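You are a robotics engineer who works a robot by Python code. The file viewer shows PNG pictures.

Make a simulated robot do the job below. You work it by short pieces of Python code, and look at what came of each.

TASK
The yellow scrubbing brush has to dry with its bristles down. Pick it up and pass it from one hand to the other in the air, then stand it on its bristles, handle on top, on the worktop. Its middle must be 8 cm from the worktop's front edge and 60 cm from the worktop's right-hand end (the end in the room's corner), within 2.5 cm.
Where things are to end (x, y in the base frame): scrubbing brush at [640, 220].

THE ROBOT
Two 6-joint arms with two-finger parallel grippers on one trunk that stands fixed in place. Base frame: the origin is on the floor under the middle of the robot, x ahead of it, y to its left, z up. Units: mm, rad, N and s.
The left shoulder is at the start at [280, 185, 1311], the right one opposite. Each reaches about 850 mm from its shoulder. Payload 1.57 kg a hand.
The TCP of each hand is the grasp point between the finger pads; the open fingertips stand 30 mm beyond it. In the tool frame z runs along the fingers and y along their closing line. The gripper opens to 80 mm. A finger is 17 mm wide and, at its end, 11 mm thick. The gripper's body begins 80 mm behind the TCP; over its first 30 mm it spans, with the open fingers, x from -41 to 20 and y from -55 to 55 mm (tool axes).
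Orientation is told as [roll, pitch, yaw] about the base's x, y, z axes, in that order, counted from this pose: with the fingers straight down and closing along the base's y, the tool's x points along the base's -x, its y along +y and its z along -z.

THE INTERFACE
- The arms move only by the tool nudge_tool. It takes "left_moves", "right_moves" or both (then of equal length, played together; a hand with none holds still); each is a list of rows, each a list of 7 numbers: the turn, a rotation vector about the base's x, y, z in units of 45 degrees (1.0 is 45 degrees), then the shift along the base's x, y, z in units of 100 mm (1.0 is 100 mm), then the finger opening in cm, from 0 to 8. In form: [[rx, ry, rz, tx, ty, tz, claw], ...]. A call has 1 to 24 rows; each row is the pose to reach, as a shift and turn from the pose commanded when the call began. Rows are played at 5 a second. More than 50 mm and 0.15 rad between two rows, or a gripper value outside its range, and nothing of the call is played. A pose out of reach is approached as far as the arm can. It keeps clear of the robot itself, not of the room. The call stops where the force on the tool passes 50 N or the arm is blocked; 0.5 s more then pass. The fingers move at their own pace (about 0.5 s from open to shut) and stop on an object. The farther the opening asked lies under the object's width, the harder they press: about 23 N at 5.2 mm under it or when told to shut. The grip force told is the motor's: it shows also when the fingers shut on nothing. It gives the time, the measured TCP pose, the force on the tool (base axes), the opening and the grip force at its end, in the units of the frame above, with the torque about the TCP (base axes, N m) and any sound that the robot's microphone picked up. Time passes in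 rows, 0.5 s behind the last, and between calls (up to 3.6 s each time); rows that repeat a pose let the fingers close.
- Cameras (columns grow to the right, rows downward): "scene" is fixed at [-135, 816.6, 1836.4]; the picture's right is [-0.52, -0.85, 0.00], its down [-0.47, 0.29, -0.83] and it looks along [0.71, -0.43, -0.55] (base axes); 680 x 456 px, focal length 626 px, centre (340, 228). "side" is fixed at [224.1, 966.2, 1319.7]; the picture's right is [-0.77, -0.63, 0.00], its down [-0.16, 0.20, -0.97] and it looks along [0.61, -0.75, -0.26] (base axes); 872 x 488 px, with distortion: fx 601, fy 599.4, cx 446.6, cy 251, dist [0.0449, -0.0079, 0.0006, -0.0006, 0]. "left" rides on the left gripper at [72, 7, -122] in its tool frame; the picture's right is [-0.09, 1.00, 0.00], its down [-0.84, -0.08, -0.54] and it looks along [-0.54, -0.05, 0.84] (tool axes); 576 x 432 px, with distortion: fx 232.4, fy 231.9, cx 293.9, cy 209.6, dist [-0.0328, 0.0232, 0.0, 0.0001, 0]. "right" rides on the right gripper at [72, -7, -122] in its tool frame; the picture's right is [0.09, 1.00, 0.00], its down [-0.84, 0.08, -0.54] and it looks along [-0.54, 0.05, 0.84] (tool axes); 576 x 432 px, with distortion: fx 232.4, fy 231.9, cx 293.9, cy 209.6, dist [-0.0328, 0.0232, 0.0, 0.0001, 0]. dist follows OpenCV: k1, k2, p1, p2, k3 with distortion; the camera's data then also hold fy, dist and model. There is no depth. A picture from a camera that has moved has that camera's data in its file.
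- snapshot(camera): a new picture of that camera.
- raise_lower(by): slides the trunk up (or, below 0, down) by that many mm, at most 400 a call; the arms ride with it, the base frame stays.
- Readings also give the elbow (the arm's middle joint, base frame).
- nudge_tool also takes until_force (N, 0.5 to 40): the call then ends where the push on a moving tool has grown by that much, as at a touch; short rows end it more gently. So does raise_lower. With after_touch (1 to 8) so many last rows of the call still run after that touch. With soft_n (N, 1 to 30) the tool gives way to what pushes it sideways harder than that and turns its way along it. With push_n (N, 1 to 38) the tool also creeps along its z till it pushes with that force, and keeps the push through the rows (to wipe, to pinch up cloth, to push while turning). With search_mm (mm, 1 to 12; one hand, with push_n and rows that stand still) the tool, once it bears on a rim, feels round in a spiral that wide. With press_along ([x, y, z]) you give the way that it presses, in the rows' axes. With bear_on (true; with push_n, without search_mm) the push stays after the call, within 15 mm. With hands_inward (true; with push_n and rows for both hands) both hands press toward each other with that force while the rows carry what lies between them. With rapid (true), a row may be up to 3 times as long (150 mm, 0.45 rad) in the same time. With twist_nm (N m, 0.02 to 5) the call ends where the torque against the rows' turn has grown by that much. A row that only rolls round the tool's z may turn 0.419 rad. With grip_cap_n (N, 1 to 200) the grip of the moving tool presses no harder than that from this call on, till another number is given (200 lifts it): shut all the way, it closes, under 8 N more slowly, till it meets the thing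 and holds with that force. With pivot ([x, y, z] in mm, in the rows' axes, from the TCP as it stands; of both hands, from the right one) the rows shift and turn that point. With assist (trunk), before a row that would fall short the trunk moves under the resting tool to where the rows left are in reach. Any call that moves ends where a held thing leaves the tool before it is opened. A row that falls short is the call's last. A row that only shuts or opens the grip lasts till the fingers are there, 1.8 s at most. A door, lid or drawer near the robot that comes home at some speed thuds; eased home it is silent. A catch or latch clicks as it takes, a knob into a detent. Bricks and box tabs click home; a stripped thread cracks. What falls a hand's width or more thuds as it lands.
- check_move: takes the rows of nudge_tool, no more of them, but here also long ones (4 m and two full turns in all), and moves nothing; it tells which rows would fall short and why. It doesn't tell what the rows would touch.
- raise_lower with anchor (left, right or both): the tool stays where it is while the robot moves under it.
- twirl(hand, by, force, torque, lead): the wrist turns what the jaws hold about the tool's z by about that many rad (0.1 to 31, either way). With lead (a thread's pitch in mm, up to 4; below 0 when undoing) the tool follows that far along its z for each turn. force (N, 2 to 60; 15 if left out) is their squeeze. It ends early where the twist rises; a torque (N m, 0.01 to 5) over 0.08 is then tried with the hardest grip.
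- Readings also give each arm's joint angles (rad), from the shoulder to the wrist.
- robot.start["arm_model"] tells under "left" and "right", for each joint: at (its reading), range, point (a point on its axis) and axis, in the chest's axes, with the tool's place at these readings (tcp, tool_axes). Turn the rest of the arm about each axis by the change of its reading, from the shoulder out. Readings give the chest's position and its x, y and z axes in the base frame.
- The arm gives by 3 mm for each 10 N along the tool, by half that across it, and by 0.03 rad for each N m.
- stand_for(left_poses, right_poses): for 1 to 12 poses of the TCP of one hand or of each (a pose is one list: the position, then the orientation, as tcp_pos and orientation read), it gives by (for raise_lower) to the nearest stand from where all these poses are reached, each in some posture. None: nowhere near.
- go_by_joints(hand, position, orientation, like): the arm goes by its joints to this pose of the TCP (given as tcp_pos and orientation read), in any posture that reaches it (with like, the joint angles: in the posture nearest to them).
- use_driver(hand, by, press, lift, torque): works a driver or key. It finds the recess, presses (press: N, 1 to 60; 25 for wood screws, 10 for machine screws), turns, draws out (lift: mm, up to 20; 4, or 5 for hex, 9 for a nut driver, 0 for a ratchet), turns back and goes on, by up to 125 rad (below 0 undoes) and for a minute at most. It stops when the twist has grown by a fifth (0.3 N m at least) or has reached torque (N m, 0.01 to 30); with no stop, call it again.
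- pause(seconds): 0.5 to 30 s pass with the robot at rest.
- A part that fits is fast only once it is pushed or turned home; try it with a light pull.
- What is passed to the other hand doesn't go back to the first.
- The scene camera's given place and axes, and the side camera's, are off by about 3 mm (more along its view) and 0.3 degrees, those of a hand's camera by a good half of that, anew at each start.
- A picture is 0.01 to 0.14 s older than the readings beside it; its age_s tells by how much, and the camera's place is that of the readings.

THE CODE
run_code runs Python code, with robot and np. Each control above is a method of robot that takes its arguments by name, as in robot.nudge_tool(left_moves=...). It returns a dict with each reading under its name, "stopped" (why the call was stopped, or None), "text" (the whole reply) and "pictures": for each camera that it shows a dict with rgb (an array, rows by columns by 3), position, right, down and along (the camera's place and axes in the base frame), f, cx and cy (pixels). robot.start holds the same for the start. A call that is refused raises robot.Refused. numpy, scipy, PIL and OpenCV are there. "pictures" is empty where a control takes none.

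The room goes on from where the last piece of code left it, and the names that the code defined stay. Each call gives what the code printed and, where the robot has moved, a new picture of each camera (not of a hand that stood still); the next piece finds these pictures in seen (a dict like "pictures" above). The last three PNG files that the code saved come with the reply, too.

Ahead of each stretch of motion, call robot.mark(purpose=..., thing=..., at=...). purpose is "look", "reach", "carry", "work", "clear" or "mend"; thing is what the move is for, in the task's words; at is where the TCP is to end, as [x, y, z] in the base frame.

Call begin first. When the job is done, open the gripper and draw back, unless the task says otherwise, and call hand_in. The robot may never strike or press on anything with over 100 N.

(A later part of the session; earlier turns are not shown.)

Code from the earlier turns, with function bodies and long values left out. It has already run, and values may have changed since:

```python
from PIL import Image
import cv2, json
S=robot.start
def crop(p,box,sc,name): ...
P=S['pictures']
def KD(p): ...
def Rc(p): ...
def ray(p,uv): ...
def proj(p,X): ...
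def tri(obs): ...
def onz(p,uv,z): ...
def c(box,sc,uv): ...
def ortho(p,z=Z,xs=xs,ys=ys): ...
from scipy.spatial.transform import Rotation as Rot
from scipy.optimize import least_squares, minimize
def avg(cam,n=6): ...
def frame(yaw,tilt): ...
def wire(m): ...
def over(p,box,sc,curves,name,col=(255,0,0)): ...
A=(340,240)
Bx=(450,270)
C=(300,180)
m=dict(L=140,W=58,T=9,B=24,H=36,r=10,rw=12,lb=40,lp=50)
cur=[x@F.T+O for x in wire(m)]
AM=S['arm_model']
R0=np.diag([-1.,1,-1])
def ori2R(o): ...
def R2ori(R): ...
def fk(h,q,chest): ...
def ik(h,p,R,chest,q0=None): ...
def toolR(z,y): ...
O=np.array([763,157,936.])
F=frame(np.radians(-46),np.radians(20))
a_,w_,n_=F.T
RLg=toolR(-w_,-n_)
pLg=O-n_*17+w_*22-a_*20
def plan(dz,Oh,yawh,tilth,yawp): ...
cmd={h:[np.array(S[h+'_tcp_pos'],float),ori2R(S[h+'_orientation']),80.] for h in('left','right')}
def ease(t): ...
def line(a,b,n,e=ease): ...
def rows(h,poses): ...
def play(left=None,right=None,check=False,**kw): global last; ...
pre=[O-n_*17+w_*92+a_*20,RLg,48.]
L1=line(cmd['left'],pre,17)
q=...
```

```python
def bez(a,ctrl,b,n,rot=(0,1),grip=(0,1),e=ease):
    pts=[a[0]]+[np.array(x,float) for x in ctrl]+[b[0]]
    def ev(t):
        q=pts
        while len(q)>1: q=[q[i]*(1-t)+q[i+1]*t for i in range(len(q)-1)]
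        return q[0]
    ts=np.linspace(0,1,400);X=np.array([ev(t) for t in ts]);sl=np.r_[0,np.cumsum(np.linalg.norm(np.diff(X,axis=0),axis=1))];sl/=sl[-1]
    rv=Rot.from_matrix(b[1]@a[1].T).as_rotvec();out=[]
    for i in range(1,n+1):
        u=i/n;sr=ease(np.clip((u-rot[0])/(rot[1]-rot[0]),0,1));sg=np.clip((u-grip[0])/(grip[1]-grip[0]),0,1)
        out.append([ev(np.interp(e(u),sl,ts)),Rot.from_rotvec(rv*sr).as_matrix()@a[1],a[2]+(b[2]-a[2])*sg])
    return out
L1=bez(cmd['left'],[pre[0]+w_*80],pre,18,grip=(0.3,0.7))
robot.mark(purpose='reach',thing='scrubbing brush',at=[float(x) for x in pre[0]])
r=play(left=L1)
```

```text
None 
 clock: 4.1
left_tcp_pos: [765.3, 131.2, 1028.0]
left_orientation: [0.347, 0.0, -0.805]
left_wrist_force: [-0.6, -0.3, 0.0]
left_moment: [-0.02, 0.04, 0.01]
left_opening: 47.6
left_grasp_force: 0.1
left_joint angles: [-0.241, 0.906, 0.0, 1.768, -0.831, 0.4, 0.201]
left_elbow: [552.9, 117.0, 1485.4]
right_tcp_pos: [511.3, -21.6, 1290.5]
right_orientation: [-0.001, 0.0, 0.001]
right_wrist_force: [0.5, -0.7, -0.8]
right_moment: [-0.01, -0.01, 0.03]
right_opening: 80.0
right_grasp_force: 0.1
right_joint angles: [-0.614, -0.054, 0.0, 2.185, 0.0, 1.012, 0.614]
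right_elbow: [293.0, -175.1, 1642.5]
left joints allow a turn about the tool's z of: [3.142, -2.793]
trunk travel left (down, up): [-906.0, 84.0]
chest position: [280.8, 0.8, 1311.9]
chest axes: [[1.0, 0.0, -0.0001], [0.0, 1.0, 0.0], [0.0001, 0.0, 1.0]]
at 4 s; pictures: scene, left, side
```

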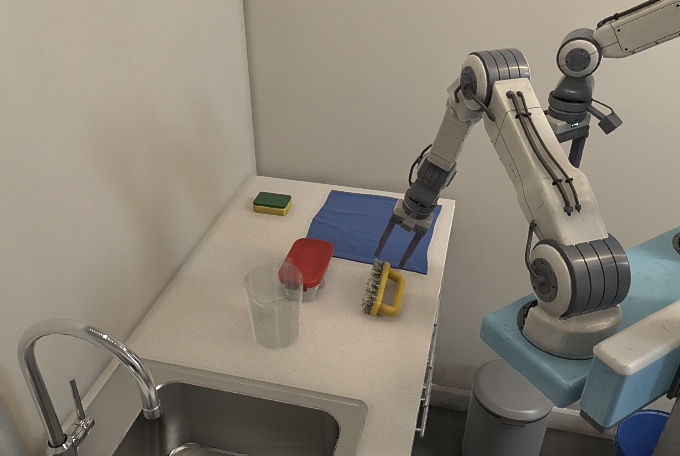

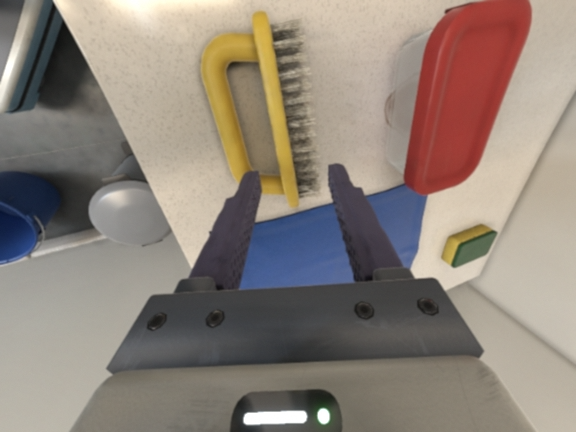

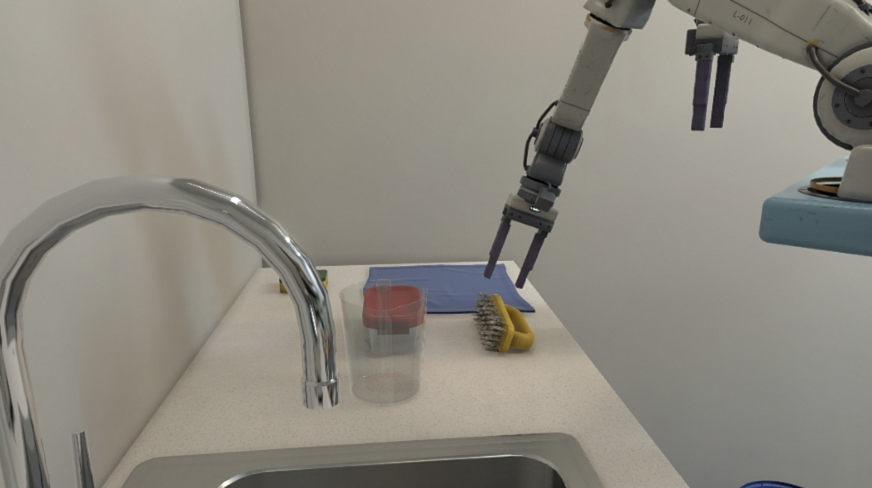

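```python
P1={k:avg(k,4) for k in('scene','side','left')}
def fingers(p,R,g):
    out=[]
    for s in(-1,1):
        b=np.array([[-8.5,s*g/2,30],[8.5,s*g/2,30],[8.5,s*(g/2+11),30],[-8.5,s*(g/2+11),30],[-8.5,s*g/2,30],[-8.5,s*g/2,-30],[8.5,s*g/2,-30],[8.5,s*g/2,30]])
        out.append(b@R.T+p)
    return out
def meas(h,r=None):
    r=r or last;return [np.array(r[h+'_tcp_pos'],float),ori2R(r[h+'_orientation']),r[h+'_opening']]
m=dict(L=150,W=56,T=9,B=24,H=36,r=8,rw=12,lb=44,lp=54)
cur=[x@F.T+O for x in wire(m)]+fingers(*meas('left'))
over(P1['scene'],(340,230,440,330),9,cur,'a.png');over(P1['side'],(450,260,570,360),9,cur,'b.png');over(P1['left'],(160,0,380,230),4,cur,'c.png')
```

```text
at 4 s; pictures: a.png, b.png, c.png
```

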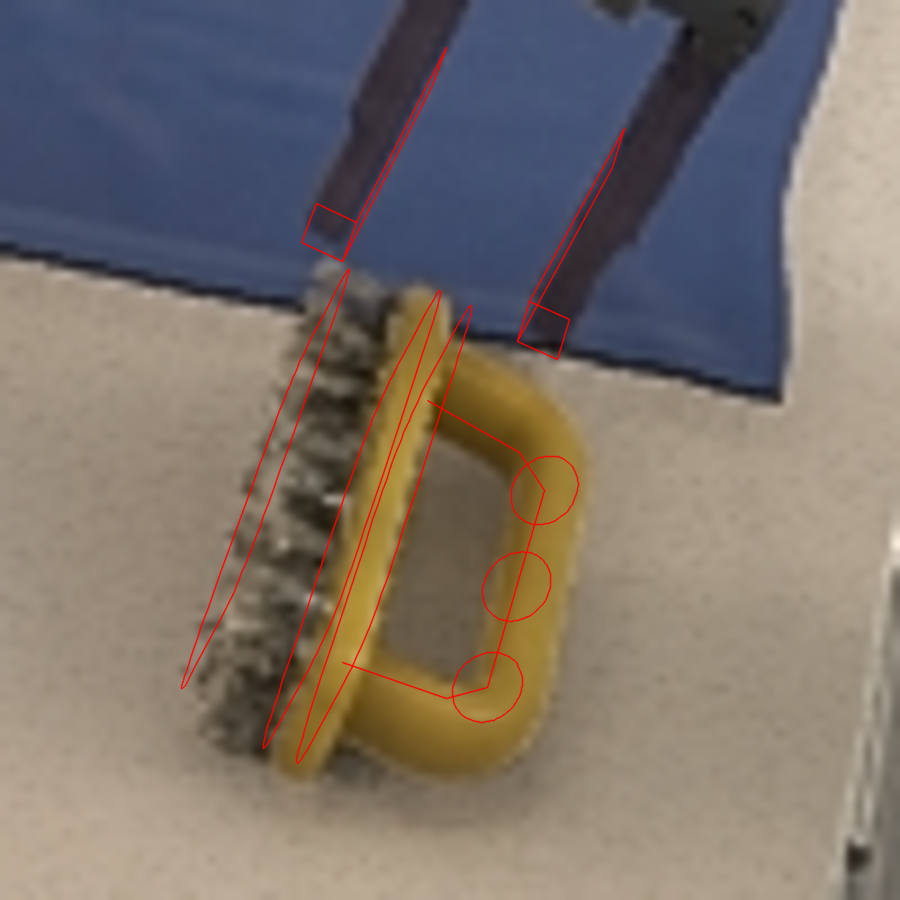

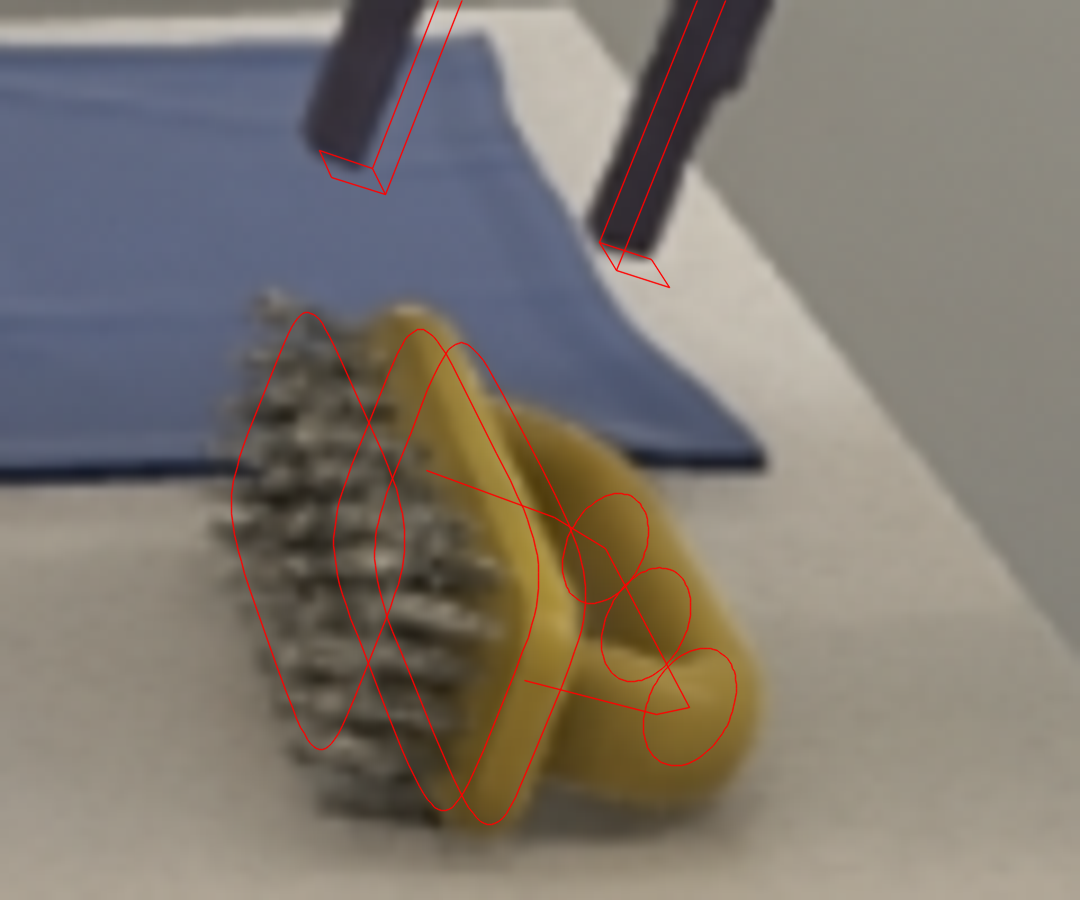

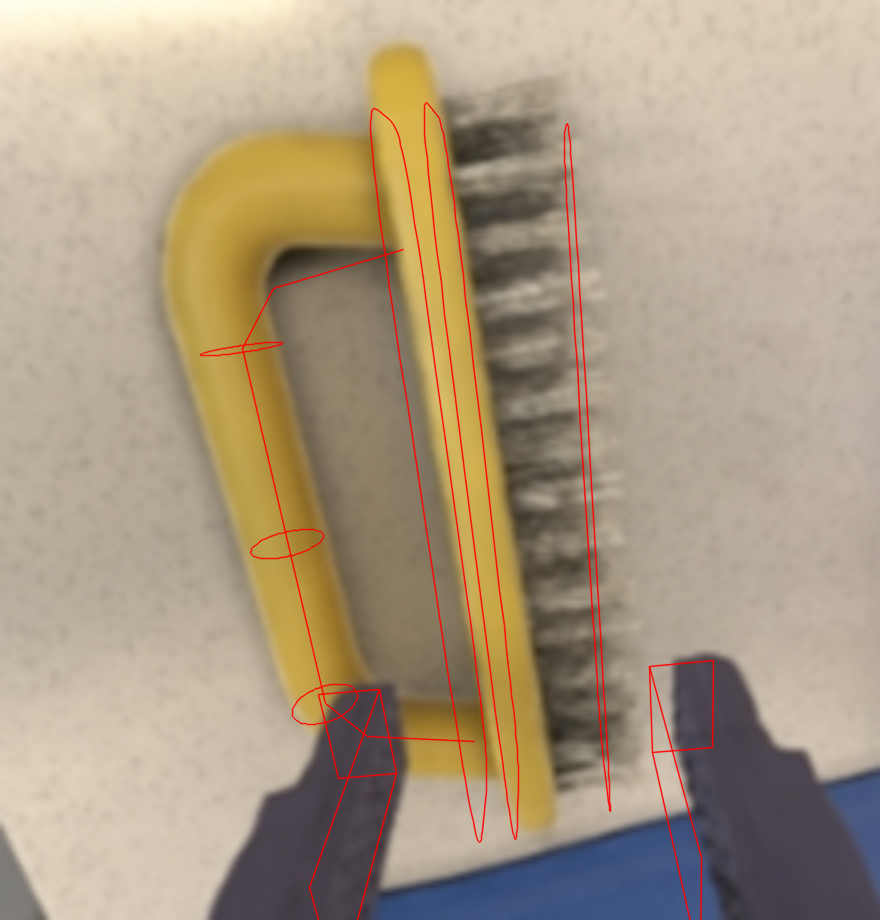

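```python
CORR={'left':(-3.5,1.0),'side':(3.5,3.5),'scene':(-0.9,1.5),'right':(0,0)}
def fix(p,k):
    p=dict(p);p['position']=np.array(p['position'])+CORR[k][0]*np.array(p['right'])+CORR[k][1]*np.array(p['down']);return p
Q1={k:fix(P1[k],k) for k in P1}
def solids(m):
    L,W,T,B,H,r,rw,lb,lp,rc=[m[k] for k in 'L W T B H r rw lb lp rc'.split()]
    def rr(L,W,rc,z):
        o=[]
        for sx,sy,t0 in((1,1,0),(-1,1,.5),(-1,-1,1),(1,-1,1.5)):
            t=(t0+np.linspace(0,.5,7))*np.pi;o.append(np.c_[sx*(L/2-rc)+rc*np.cos(t),sy*(W/2-rc)+rc*np.sin(t),0*t+z])
        o=np.vstack(o);return np.vstack([o,o[:1]])
    pl=[rr(L-4,W-4,rc-2,0),rr(L,W,rc,-2),rr(L,W,rc,-T+2),rr(L-4,W-4,rc-2,-T)]
    br=[rr(L-20,W-10,8,-T),rr(L-16,W-6,8,-T-B)]
    p0=np.array([lp,0.]);p1=np.array([lb,H]);d=(p1-p0)/np.linalg.norm(p1-p0);k=13
    t=np.linspace(0,1,6)[:,None];half=np.vstack([p0,(1-t)**2*(p1-d*k)+2*t*(1-t)*p1+t*t*(p1-[k,0])])
    path=np.vstack([half,half[::-1]*[-1,1]]);tg=np.gradient(path,axis=0);tg/=np.linalg.norm(tg,axis=1)[:,None]
    u=np.linspace(0,2*np.pi,21)
    rings=[np.c_[p[0]+r*np.sin(u)*g[1],rw*np.cos(u),p[1]-r*np.sin(u)*g[0]] for p,g in zip(path,tg)]
    return pl,br,rings
def yellow(p):
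    x=np.array(p['rgb'],float);s=(x[...,1]-x[...,2])/(x[...,1]+8);return np.clip((s-.22)/.3,0,1)
def rend(p,box,hulls,ss=6):
    im=np.zeros(((box[3]-box[1])*ss,(box[2]-box[0])*ss),np.uint8)
    for X in hulls:
        uv=(proj(p,X)-np.array(box[:2])+.5)*ss-.5
        cv2.fillConvexPoly(im,cv2.convexHull(np.round(uv*16).astype(np.int32)),255,cv2.LINE_8,4)
    return cv2.resize(im.astype(np.float32)/255,None,fx=1/ss,fy=1/ss,interpolation=cv2.INTER_AREA)
def hulls(m,O,F):
    pl,br,rg=solids(m);T=lambda x:x@F.T+O
    return [T(np.vstack(pl))]+[T(np.vstack(rg[i:i+2])) for i in range(len(rg)-1)],[T(np.vstack(br))]
boxes={'scene':(350,250,420,330),'side':(460,280,550,362),'left':(190,2,330,220)}
keys='L W T H r rw lb lp rc'.split()
m=dict(L=152,W=56,T=9,B=24,H=42,r=9,rw=12,lb=50,lp=56,rc=16)
x0=np.r_[O+[-2,5,0],-46,20,[m[k] for k in keys]]
def unpack(x):
    mm=dict(m);mm.update(zip(keys,x[5:]));return mm,x[:3],frame(np.radians(x[3]),np.radians(x[4]))
def cut(a,b): return a[b[1]:b[3],b[0]:b[2]]
Y={k:cut(yellow(Q1[k]),boxes[k]).astype(np.float32) for k in Q1}
def gn(res,x,step,it=8):
    for i in range(it):
        r0=res(x);J=np.array([(res(x+np.eye(len(x))[j]*step)-res(x-np.eye(len(x))[j]*step))/(2*step) for j in range(len(x))]).T
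        x=x-np.linalg.solve(J.T@J+0.02*np.eye(len(x)),J.T@r0)
    return x,np.sum(res(x)**2)
x=x0
for rep in range(2):
    Wt={}
    for k in Q1:
        wt=1-(rend(Q1[k],boxes[k],hulls(*unpack(x))[1])>.2)*(Y[k]<.5)*(k!='left')
        rgb=cut(Q1[k]['rgb'],boxes[k])
        if k=='left': wt=wt*(1-cv2.dilate(((rgb[...,2]>rgb[...,1])&(rgb[...,2]<110)).astype(np.uint8),np.ones((5,5))))
        Wt[k]=wt
    def res(x):
        h,_=hulls(*unpack(x))
        return np.concatenate([cv2.GaussianBlur(((rend(Q1[k],boxes[k],h)-Y[k])*Wt[k]).astype(np.float32),(0,0),1.0).ravel() for k in Q1])
    x,e=gn(res,x,.5,6);print(x.round(1),e)
m,O,F=unpack(x);print(m)
def curves(m,O,F):
    pl,br,rg=solids(m);return [c_@F.T+O for c_ in [pl[0],pl[3],br[1]]+rg]
cur=curves(m,O,F)+fingers(*meas('left'))
over(Q1['scene'],(340,230,440,330),9,cur,'a.png');over(Q1['side'],(450,260,570,360),9,cur,'b.png');over(Q1['left'],(160,0,380,230),4,cur,'c.png')
```

```text
[759.9 161.5 935.7 -42.7  18.4 153.4  55.4   9.2  40.4   8.4  13.7  58.
  59.6  17.1] 226.02695
[759.5 161.5 935.6 -42.8  17.9 151.9  55.2   9.6  40.1   8.4  13.3  58.6
  59.5  15. ] 210.98642
{'L': np.float64(151.9439890370816), 'W': np.float64(55.242316870654186), 'T': np.float64(9.556148384069612), 'B': 24, 'H': np.float64(40.10403766596154), 'r': np.float64(8.399408506553696), 'rw': np.float64(13.31866895829258), 'lb': np.float64(58.57144254407655), 'lp': np.float64(59.479305269850556), 'rc': np.float64(15.024221695963005)}
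at 4 s; pictures: a.png, b.png, c.png
```

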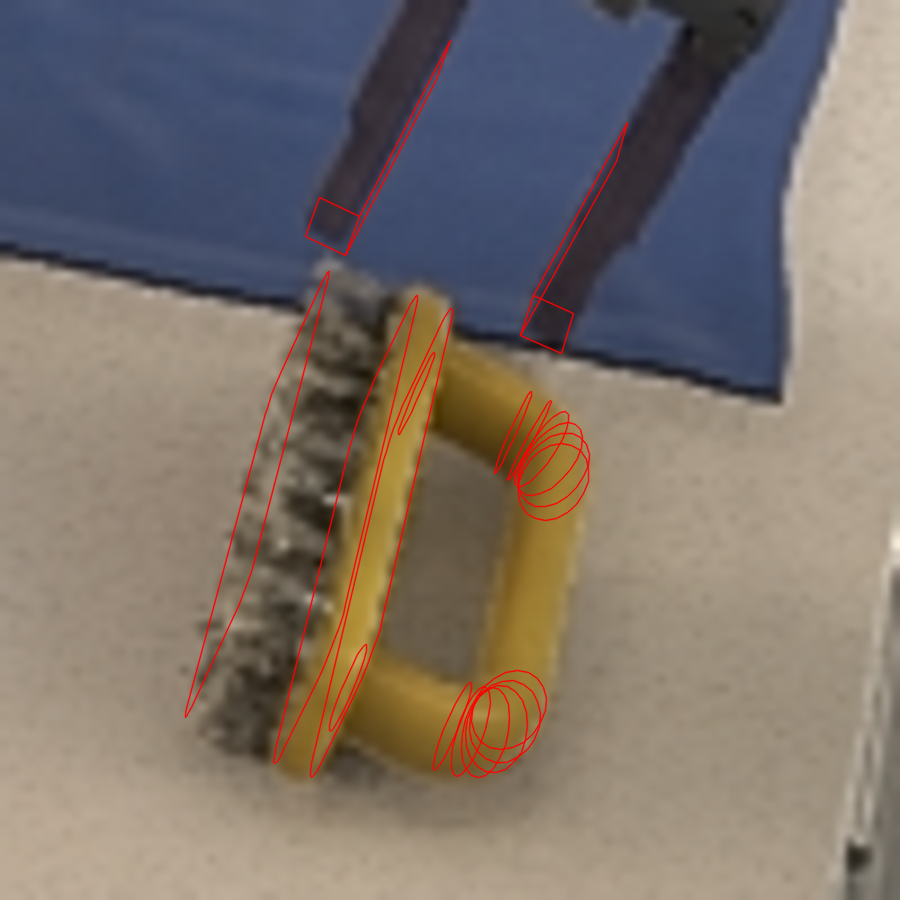

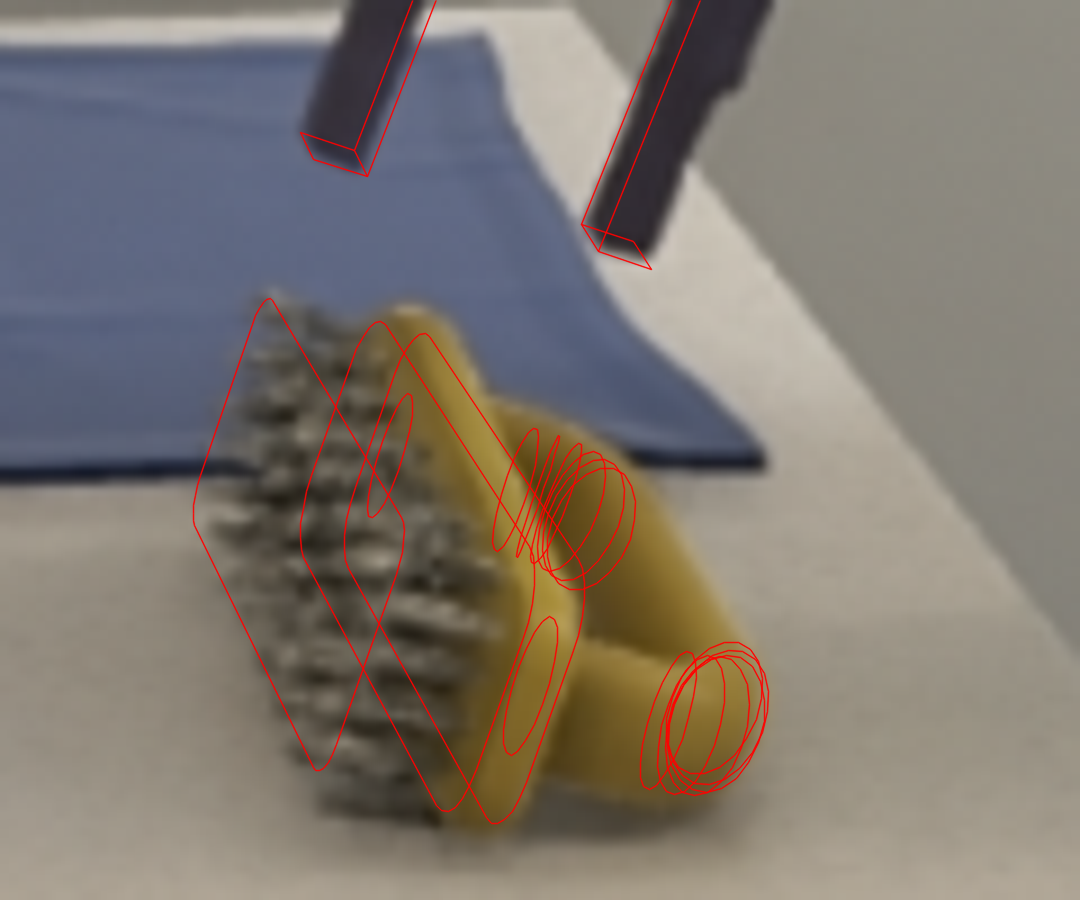

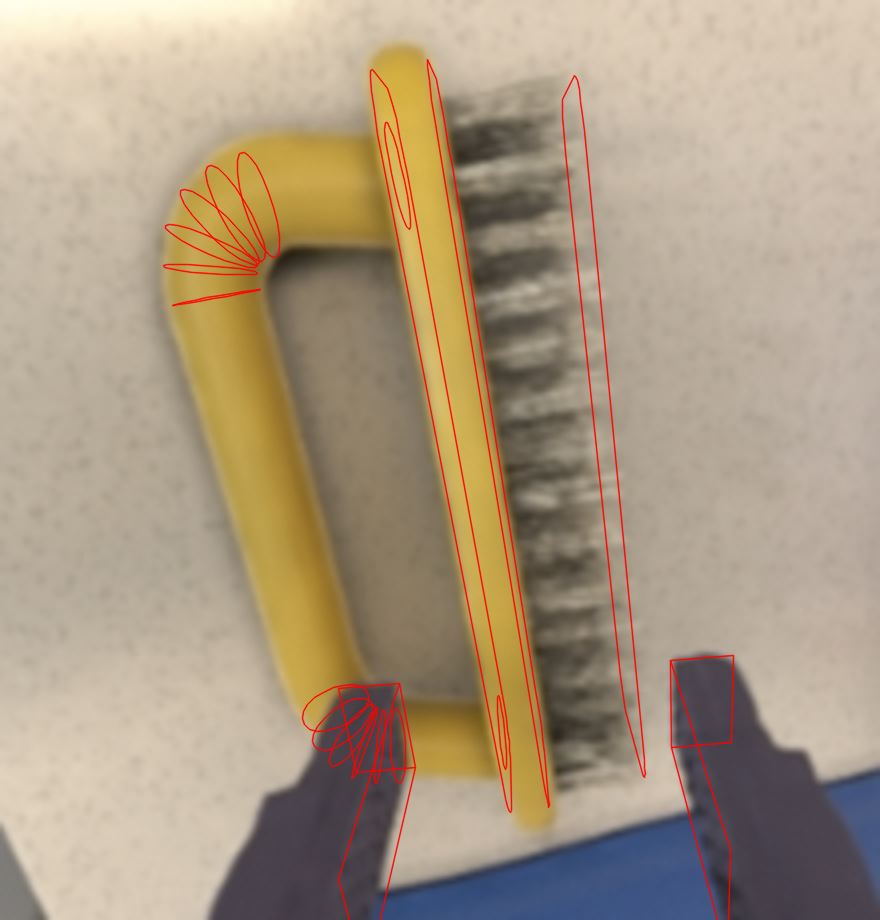

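```python
O=np.array([759.3,161.0,935.6]);F=frame(np.radians(-43.3),np.radians(18.3));a_,w_,n_=F.T
RLg=toolR(-w_,-n_);g=[O-n_*16.5+w_*20+a_*26,RLg,48.]
robot.mark(purpose='reach',thing='scrubbing brush',at=[float(x) for x in g[0]])
L2=bez(cmd['left'],[g[0]+w_*55,g[0]+w_*45],g,7,rot=(0,.5))
r=play(left=L2)
if not r['stopped'] and np.linalg.norm(r['left_wrist_force'])<3:
    r=play(left=[[g[0],RLg,0.]])
```

```text
None 
 clock: 6.1
left_tcp_pos: [784.7, 149.8, 961.5]
left_orientation: [0.316, -0.004, -0.754]
left_wrist_force: [-0.3, -0.2, -0.1]
left_moment: [-0.02, -0.01, -0.04]
left_opening: 47.6
left_grasp_force: 0.0
left_joint angles: [-0.183, 1.112, 0.0, 1.599, -0.822, 0.363, 0.195]
left_elbow: [585.0, 127.9, 1427.4]
right_tcp_pos: [511.3, -21.5, 1290.5]
right_orientation: [-0.001, 0.0, 0.001]
right_wrist_force: [-0.4, -0.3, 0.3]
right_moment: [0.02, -0.01, 0.02]
right_opening: 80.0
right_grasp_force: 0.1
right_joint angles: [-0.614, -0.054, 0.0, 2.183, 0.0, 1.012, 0.614]
right_elbow: [293.0, -175.1, 1642.5]
left joints allow a turn about the tool's z of: [3.142, -2.793]
trunk travel left (down, up): [-906.0, 84.0]
chest position: [280.8, 0.8, 1311.9]
chest axes: [[1.0, 0.0, -0.0001], [0.0, 1.0, 0.0], [0.0001, 0.0, 1.0]]
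None 
 clock: 7.1
left_tcp_pos: [784.6, 149.7, 961.4]
left_orientation: [0.316, -0.004, -0.754]
left_wrist_force: [0.0, 0.4, 0.8]
left_mean force: [0.04, 0.08, 0.8]
left_moment: [-0.01, -0.03, -0.02]
left_opening: 35.6
left_grasp_force: 22.8
left_joint angles: [-0.183, 1.112, 0.0, 1.6, -0.824, 0.361, 0.195]
left_elbow: [583.7, 131.1, 1424.8]
right_tcp_pos: [511.2, -21.6, 1290.4]
right_orientation: [-0.001, 0.0, 0.001]
right_wrist_force: [1.2, -0.4, 0.0]
right_mean force: [0.15, 0.14, -0.19]
right_moment: [0.01, -0.01, 0.0]
right_opening: 80.0
right_grasp_force: 0.0
right_joint angles: [-0.614, -0.054, 0.0, 2.185, 0.0, 1.012, 0.614]
right_elbow: [293.0, -175.1, 1642.5]
left joints allow a turn about the tool's z of: [3.142, -2.793]
trunk travel left (down, up): [-906.0, 84.0]
chest position: [280.8, 0.8, 1311.9]
chest axes: [[1.0, 0.0, -0.0001], [0.0, 1.0, 0.0], [0.0001, 0.0, 1.0]]
at 7 s; pictures: scene, left, side
```

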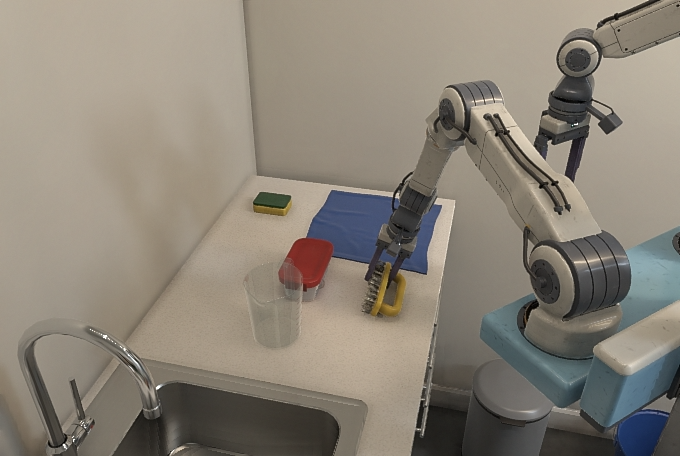

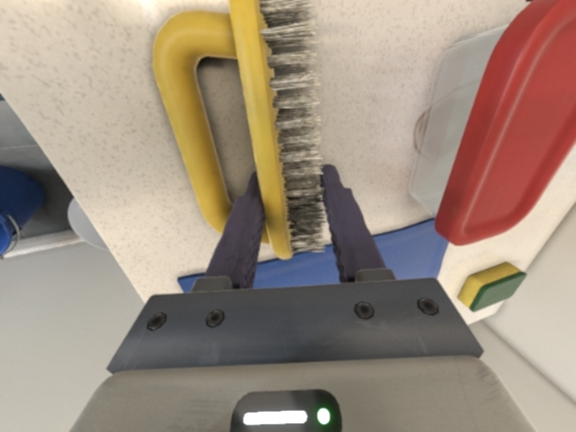

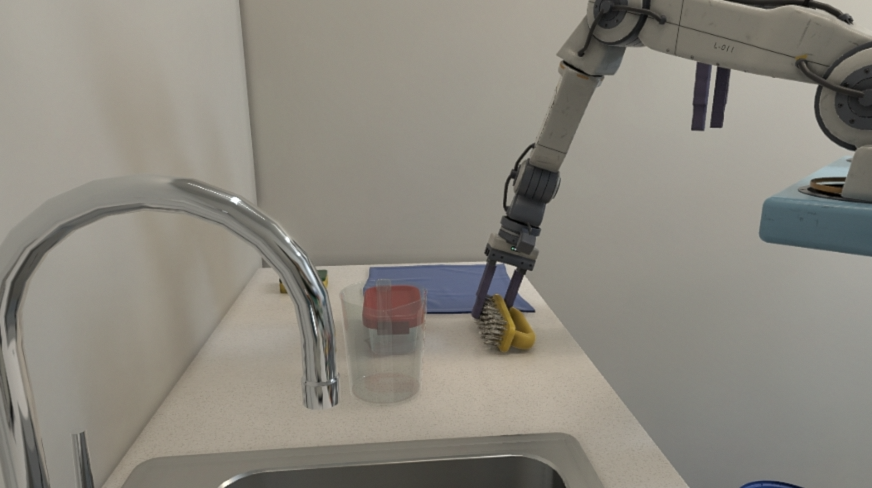

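```python
pL,RL,_=meas('left')
m['B']=26.5
Oin=RL.T@(O-pL);Fin=RL.T@F;print(Oin,Fin.round(2))
Gpic=seen['left']
Oh=np.array([660,150,1100.]);Fh=frame(np.radians(-10),np.radians(-40));ah,wh,nh=Fh.T
hoL=[Oh-nh*18+wh*20+ah*26,toolR(-wh,-nh),0.]
hoR=[Oh+nh*44-ah*6,toolR(-nh,wh),52.]
preR=[hoR[0]+nh*70,hoR[1],52.]
N=18
L3=bez(cmd['left'],[cmd['left'][0]+[0,0,130]],hoL,N,rot=(.17,1))
R3=bez(cmd['right'],[preR[0]+nh*90],preR,N,rot=(.2,1),grip=(.5,.9),e=lambda u:ease(np.clip((u-.3)/.7,0,1)))
ch=np.array(last['chest position']);ql=last['left_joint angles'];qr=last['right_joint angles']
def chain(h,q):
    p,R,pts=fk(h,q,ch);K=[pts[1],pts[3],pts[5],p+R[:,2]*30]
    return np.vstack([np.linspace(K[i],K[i+1],25) for i in range(3)])
for l,rr in zip(L3,R3):
    ql,e=ik('left',l[0],l[1],ch,ql);qr,e2=ik('right',rr[0],rr[1],ch,qr)
    d=np.linalg.norm(chain('left',ql)[:,None]-chain('right',qr)[None],axis=2).min()
    low=np.vstack(sum(hulls(m,l[0]+l[1]@Oin,l[1]@Fin),[]))[:,2].min()
    print(l[0].round(),ql.round(2),qr.round(2),round(e+e2,1),round(d),round(low))
play(left=L3,right=R3,check=True)
```

```text
[ 26.28111755 -16.6176542   21.60038031] [[-1. -0.  0.]
 [-0. -0. -1.]
 [ 0. -1.  0.]]
[785. 150. 961.] [-0.19  1.11  0.    1.6  -0.83  0.37  0.21] [-0.62 -0.06  0.    2.19 -0.    1.    0.61] 0.0 160 910
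[785. 150. 966.] [-0.19  1.1   0.    1.61 -0.82  0.37  0.2 ] [-0.62 -0.06  0.    2.19 -0.    1.    0.61] 0.0 160 915
[784. 150. 974.] [-0.19  1.08  0.    1.62 -0.8   0.38  0.18] [-0.62 -0.06  0.    2.19 -0.    1.    0.61] 0.0 160 922
[784. 150. 984.] [-0.18  1.05  0.    1.63 -0.75  0.38  0.12] [-0.61 -0.06  0.    2.19  0.    1.    0.61] 0.0 162 933
[783. 150. 996.] [-0.17  1.02  0.    1.64 -0.62  0.39  0.  ] [-0.6  -0.06  0.    2.2   0.02  0.99  0.59] 0.0 169 944
[ 780.  151. 1009.] [-0.15  0.98  0.    1.64 -0.44  0.42 -0.16] [-0.57 -0.08  0.    2.22  0.06  0.96  0.55] 0.0 181 956
[ 777.  152. 1024.] [-0.12  0.95  0.    1.64 -0.24  0.46 -0.33] [-0.53 -0.08  0.    2.24  0.13  0.91  0.47] 0.0 197 970
[ 772.  153. 1039.] [-0.08  0.91  0.    1.63 -0.05  0.51 -0.49] [-0.47 -0.06  0.    2.25  0.22  0.85  0.37] 0.0 216 984
[ 766.  154. 1053.] [-0.04  0.88  0.    1.63  0.11  0.59 -0.62] [-0.4  -0.02  0.    2.26  0.34  0.79  0.22] 0.0 235 998
[ 757.  156. 1066.] [ 0.01  0.86  0.    1.63  0.25  0.66 -0.71] [-0.34  0.04  0.    2.26  0.5   0.74  0.05] 0.0 251 1012
[ 747.  159. 1078.] [ 0.06  0.84  0.    1.64  0.37  0.74 -0.79] [-0.29  0.11  0.    2.26  0.68  0.69 -0.14] 0.0 244 1022
[ 736.  161. 1087.] [ 0.11  0.83  0.    1.66  0.46  0.81 -0.84] [-0.25  0.19  0.    2.26  0.88  0.67 -0.35] 0.0 220 1031
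[ 724.  164. 1094.] [ 0.15  0.82  0.    1.68  0.54  0.88 -0.89] [-0.23  0.28  0.    2.25  1.08  0.67 -0.55] 0.0 193 1039
[ 713.  166. 1098.] [ 0.2   0.82  0.    1.7   0.61  0.94 -0.93] [-0.22  0.36  0.    2.24  1.27  0.69 -0.73] 0.0 166 1045
[ 704.  169. 1101.] [ 0.23  0.83  0.    1.72  0.66  0.98 -0.96] [-0.22  0.43  0.    2.24  1.43  0.71 -0.88] 0.0 142 1050
[ 697.  170. 1103.] [ 0.26  0.83  0.    1.73  0.7   1.02 -0.98] [-0.23  0.49  0.    2.23  1.54  0.75 -0.99] 0.0 124 1053
[ 692.  171. 1103.] [ 0.28  0.84  0.    1.74  0.72  1.04 -0.99] [-0.23  0.52  0.    2.23  1.62  0.77 -1.05] 0.0 111 1055
[ 690.  172. 1104.] [ 0.29  0.84  0.    1.74  0.73  1.05 -0.99] [-0.24  0.54  0.    2.23  1.64  0.78 -1.08] 0.0 107 1056
every row is in reach
at 7 s; pictures: scene, side
```

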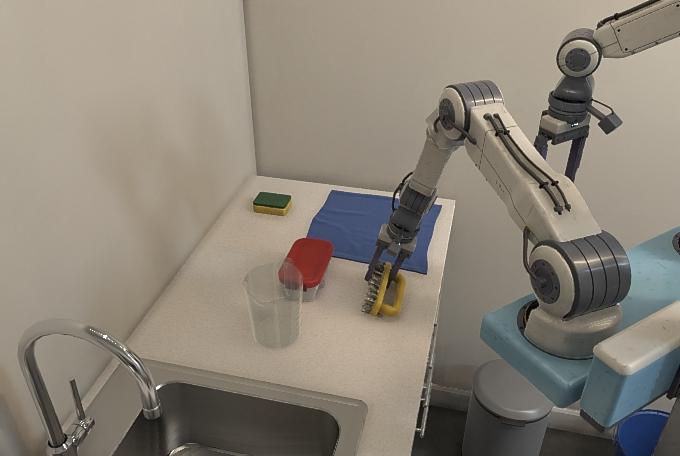

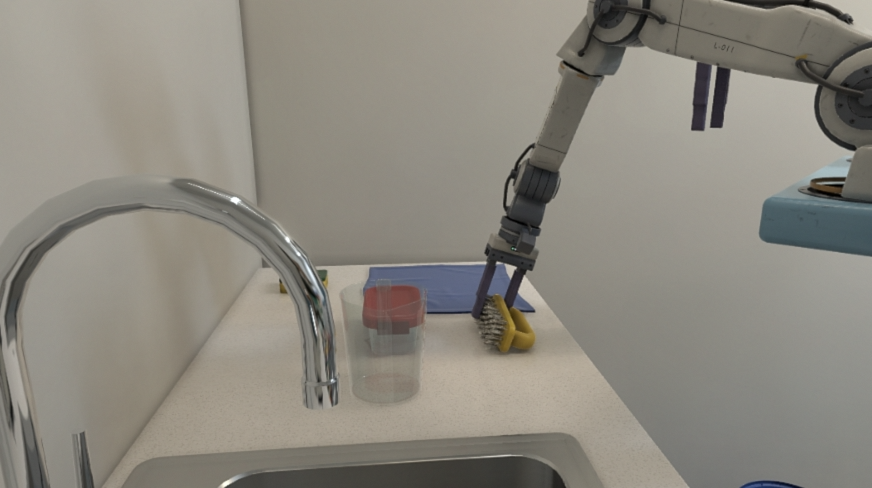

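```python
robot.mark(purpose='carry',thing='scrubbing brush',at=[float(x) for x in hoL[0]])
r=play(left=L3,right=R3)
P2={k:avg(k,3) for k in('scene','side','left','right')}
pL,RL,_=meas('left');O2=pL+RL@Oin;F2=RL@Fin
cur=curves(m,O2,F2)+fingers(*meas('left'))+fingers(*meas('right'))
u=proj(P2['side'],O2)[0].astype(int)
over(fix(P2['side'],'side'),(u[0]-70,u[1]-80,u[0]+90,u[1]+50),6,cur,'a.png');over(fix(P2['left'],'left'),(0,0,400,300),3,cur,'b.png');over(P2['right'],(160,0,440,300),3,cur,'c.png')
```

```text
None 
 clock: 11.4
left_tcp_pos: [690.5, 171.9, 1104.8]
left_orientation: [-0.7, 0.0, -0.181]
left_wrist_force: [-0.1, 0.2, -2.6]
left_moment: [0.02, -0.06, -0.02]
left_opening: 35.6
left_grasp_force: 23.2
left_joint angles: [0.29, 0.843, 0.0, 1.733, 0.719, 1.059, -0.988]
left_elbow: [538.6, 263.7, 1503.2]
right_tcp_pos: [639.1, 65.4, 1173.4]
right_orientation: [0.875, 0.003, -0.175]
right_wrist_force: [0.2, 0.5, 0.6]
right_moment: [0.0, -0.01, 0.01]
right_opening: 52.8
right_grasp_force: 0.1
right_joint angles: [-0.241, 0.534, 0.0, 2.227, 1.641, 0.782, -1.065]
right_elbow: [471.1, -139.3, 1573.6]
left joints allow a turn about the tool's z of: [1.92, -4.014]
right joints allow a turn about the tool's z of: [4.014, -1.92]
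trunk travel left (down, up): [-906.0, 84.0]
chest position: [280.9, 0.9, 1311.9]
chest axes: [[1.0, 0.0, -0.0002], [0.0, 1.0, 0.0], [0.0002, 0.0, 1.0]]
at 11 s; pictures: scene, right, left, side, a.png, b.png, c.png
```

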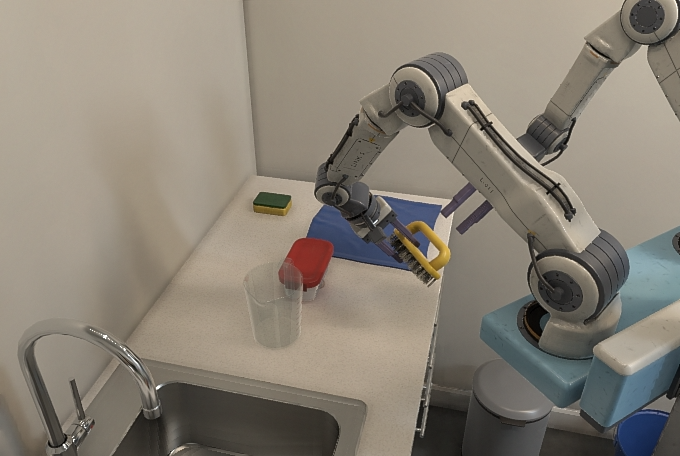

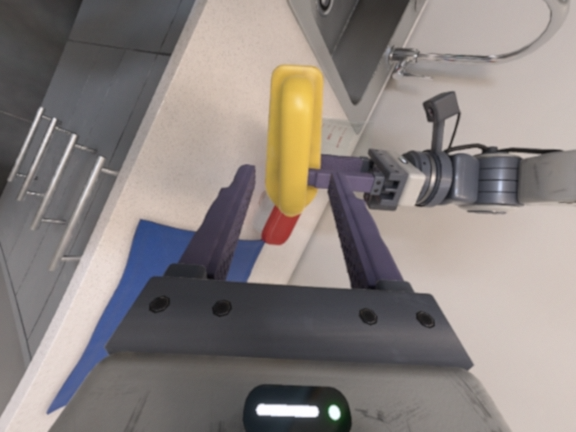

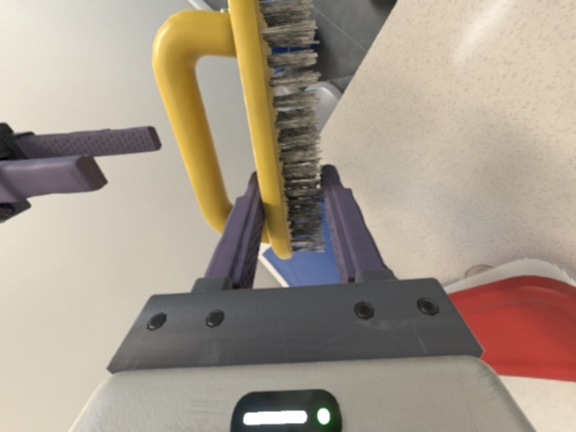

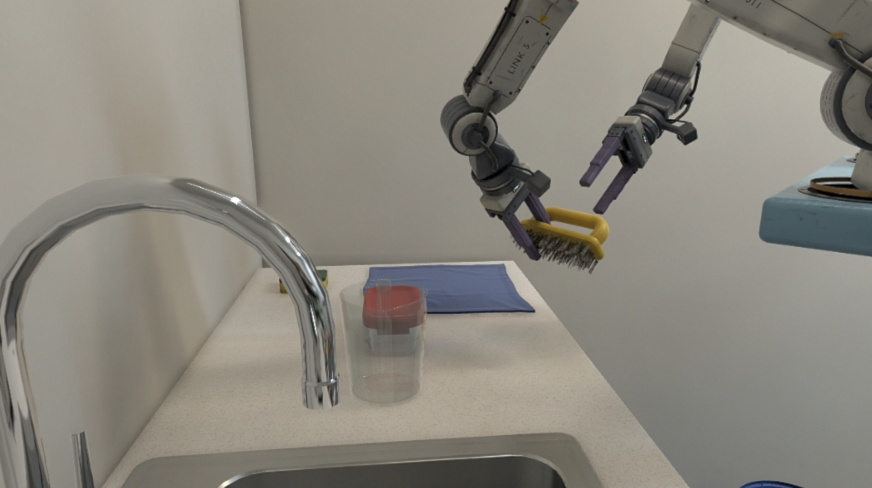

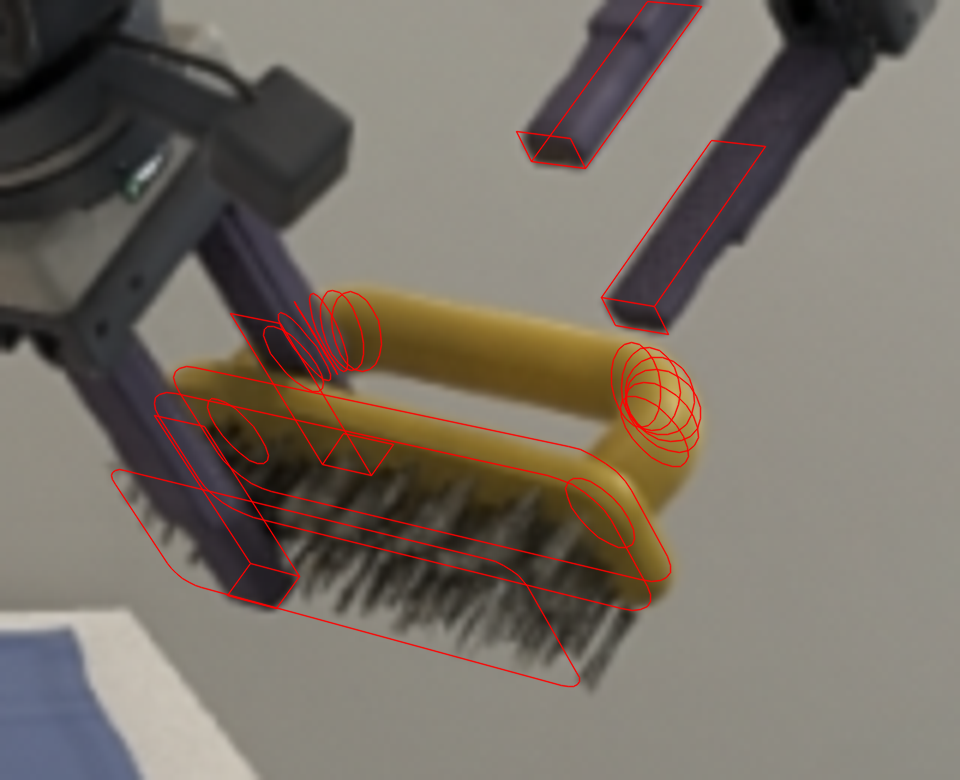

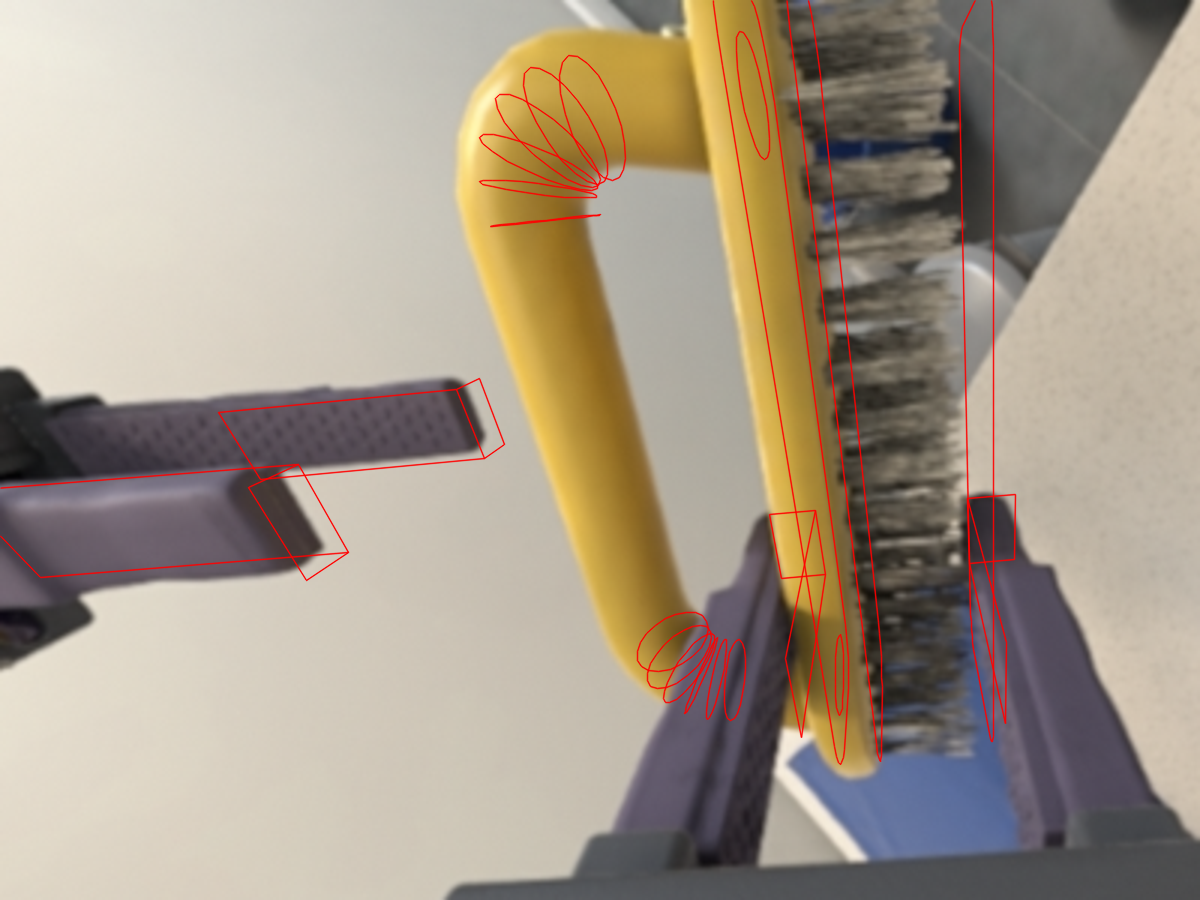

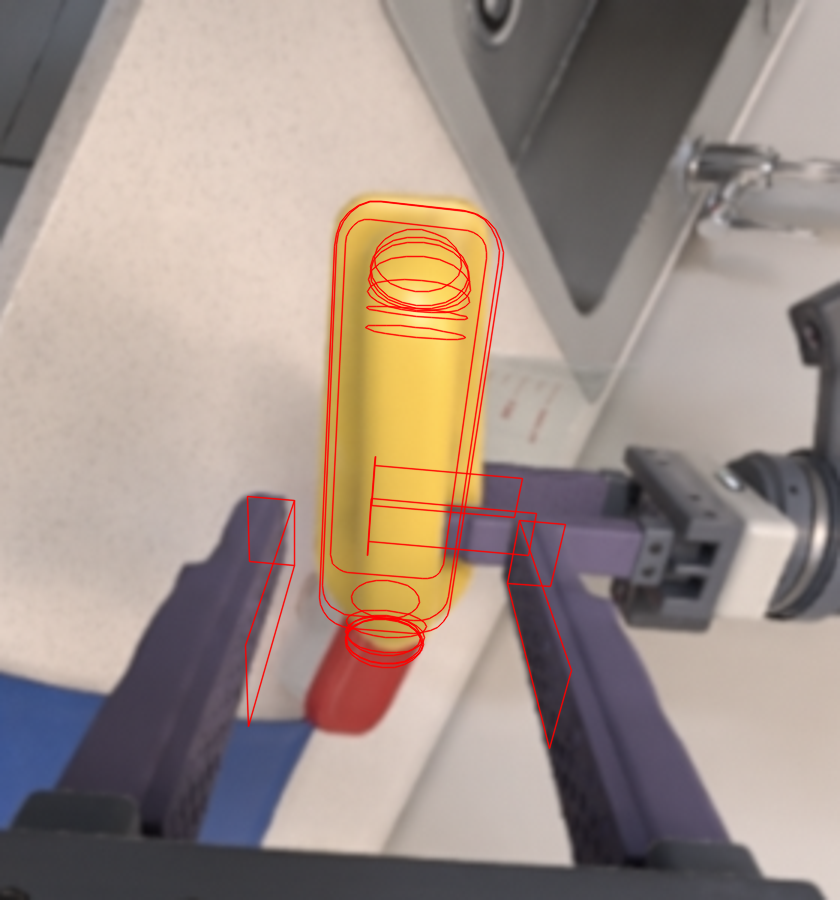

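```python
_solids=solids
def solids(m):
    pl,br,rg=_solids(m);tp=m.get('tp',0)
    f=lambda x:np.c_[x[:,0],x[:,1]*(1+tp/m['W']*x[:,0]/m['L']),x[:,2]]
    return [f(x) for x in pl],[f(x) for x in br],rg
CORR['left']=(-2.5,1.0);CORR['right']=(0.3,0.5)
Q2={k:fix(P2[k],k) for k in P2}
def fitpose(Q,O0,F0,m0,keys,cams,it=6):
    pts=np.vstack(hulls(m0,O0,F0)[0]);bx={}
    for k in cams:
        uv=proj(Q[k],pts);h,w=Q[k]['rgb'].shape[:2]
        bx[k]=(max(0,int(uv[:,0].min())-14),max(0,int(uv[:,1].min())-14),min(w,int(uv[:,0].max())+14),min(h,int(uv[:,1].max())+14))
    def un(x):
        mm=dict(m0);mm.update({k:m0[k]+v for k,v in zip(keys,x[6:])});return mm,O0+F0@x[:3],F0@Rot.from_rotvec(np.radians(x[3:6])).as_matrix()
    Y={k:cut(yellow(Q[k]),bx[k]).astype(np.float32) for k in cams};Wt={}
    for k in cams:
        rgb=cut(Q[k]['rgb'],bx[k]);wt=1-(rend(Q[k],bx[k],hulls(m0,O0,F0)[1])>.2)*(Y[k]<.5)*(k in('side','scene'))
        Wt[k]=wt*(1-cv2.dilate(((rgb[...,2]>rgb[...,1])&(rgb[...,0]>rgb[...,1])&(rgb[...,1]<130)).astype(np.uint8),np.ones((3,3))))*(0.4 if k=='left' else 1)
    def res(x):
        h,_=hulls(*un(x))
        return np.concatenate([cv2.GaussianBlur(((rend(Q[k],bx[k],h,4)-Y[k])*Wt[k]).astype(np.float32),(0,0),1.5).ravel() for k in cams])
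    x,e=gn(res,np.zeros(6+len(keys)),.5,it);print(x.round(1),e);return un(x)
m['tp']=4.
m2,O2f,F2f=fitpose(Q2,O2,F2,m,['tp','W','L','H','r','rw','lb','lp'],list(Q2),10)
print({k:round(float(v),1) for k,v in m2.items()})
cur=curves(m2,O2f,F2f)+fingers(*meas('left'))+fingers(*meas('right'))
over(Q2['side'],(u[0]-70,u[1]-80,u[0]+90,u[1]+50),6,cur,'a.png');over(Q2['right'],(220,40,370,240),5,cur,'c.png')
print('left tcp in brush frame',F2f.T@(pL-O2f))
```

```text
[ -5.2   0.8   3.9  -3.5  -0.5   2.3   7.2  -4.  -14.6  -2.4  -0.1  -1.
  -5.   -3.4] 362.3966
{'L': 137.3, 'W': 51.3, 'T': 9.6, 'B': 26.5, 'H': 37.7, 'r': 8.3, 'rw': 12.4, 'lb': 53.6, 'lp': 56.1, 'rc': 15.0, 'tp': 11.2}
left tcp in brush frame [ 31.97275529  20.84412386 -19.64663028]
at 11 s; pictures: a.png, c.png
```

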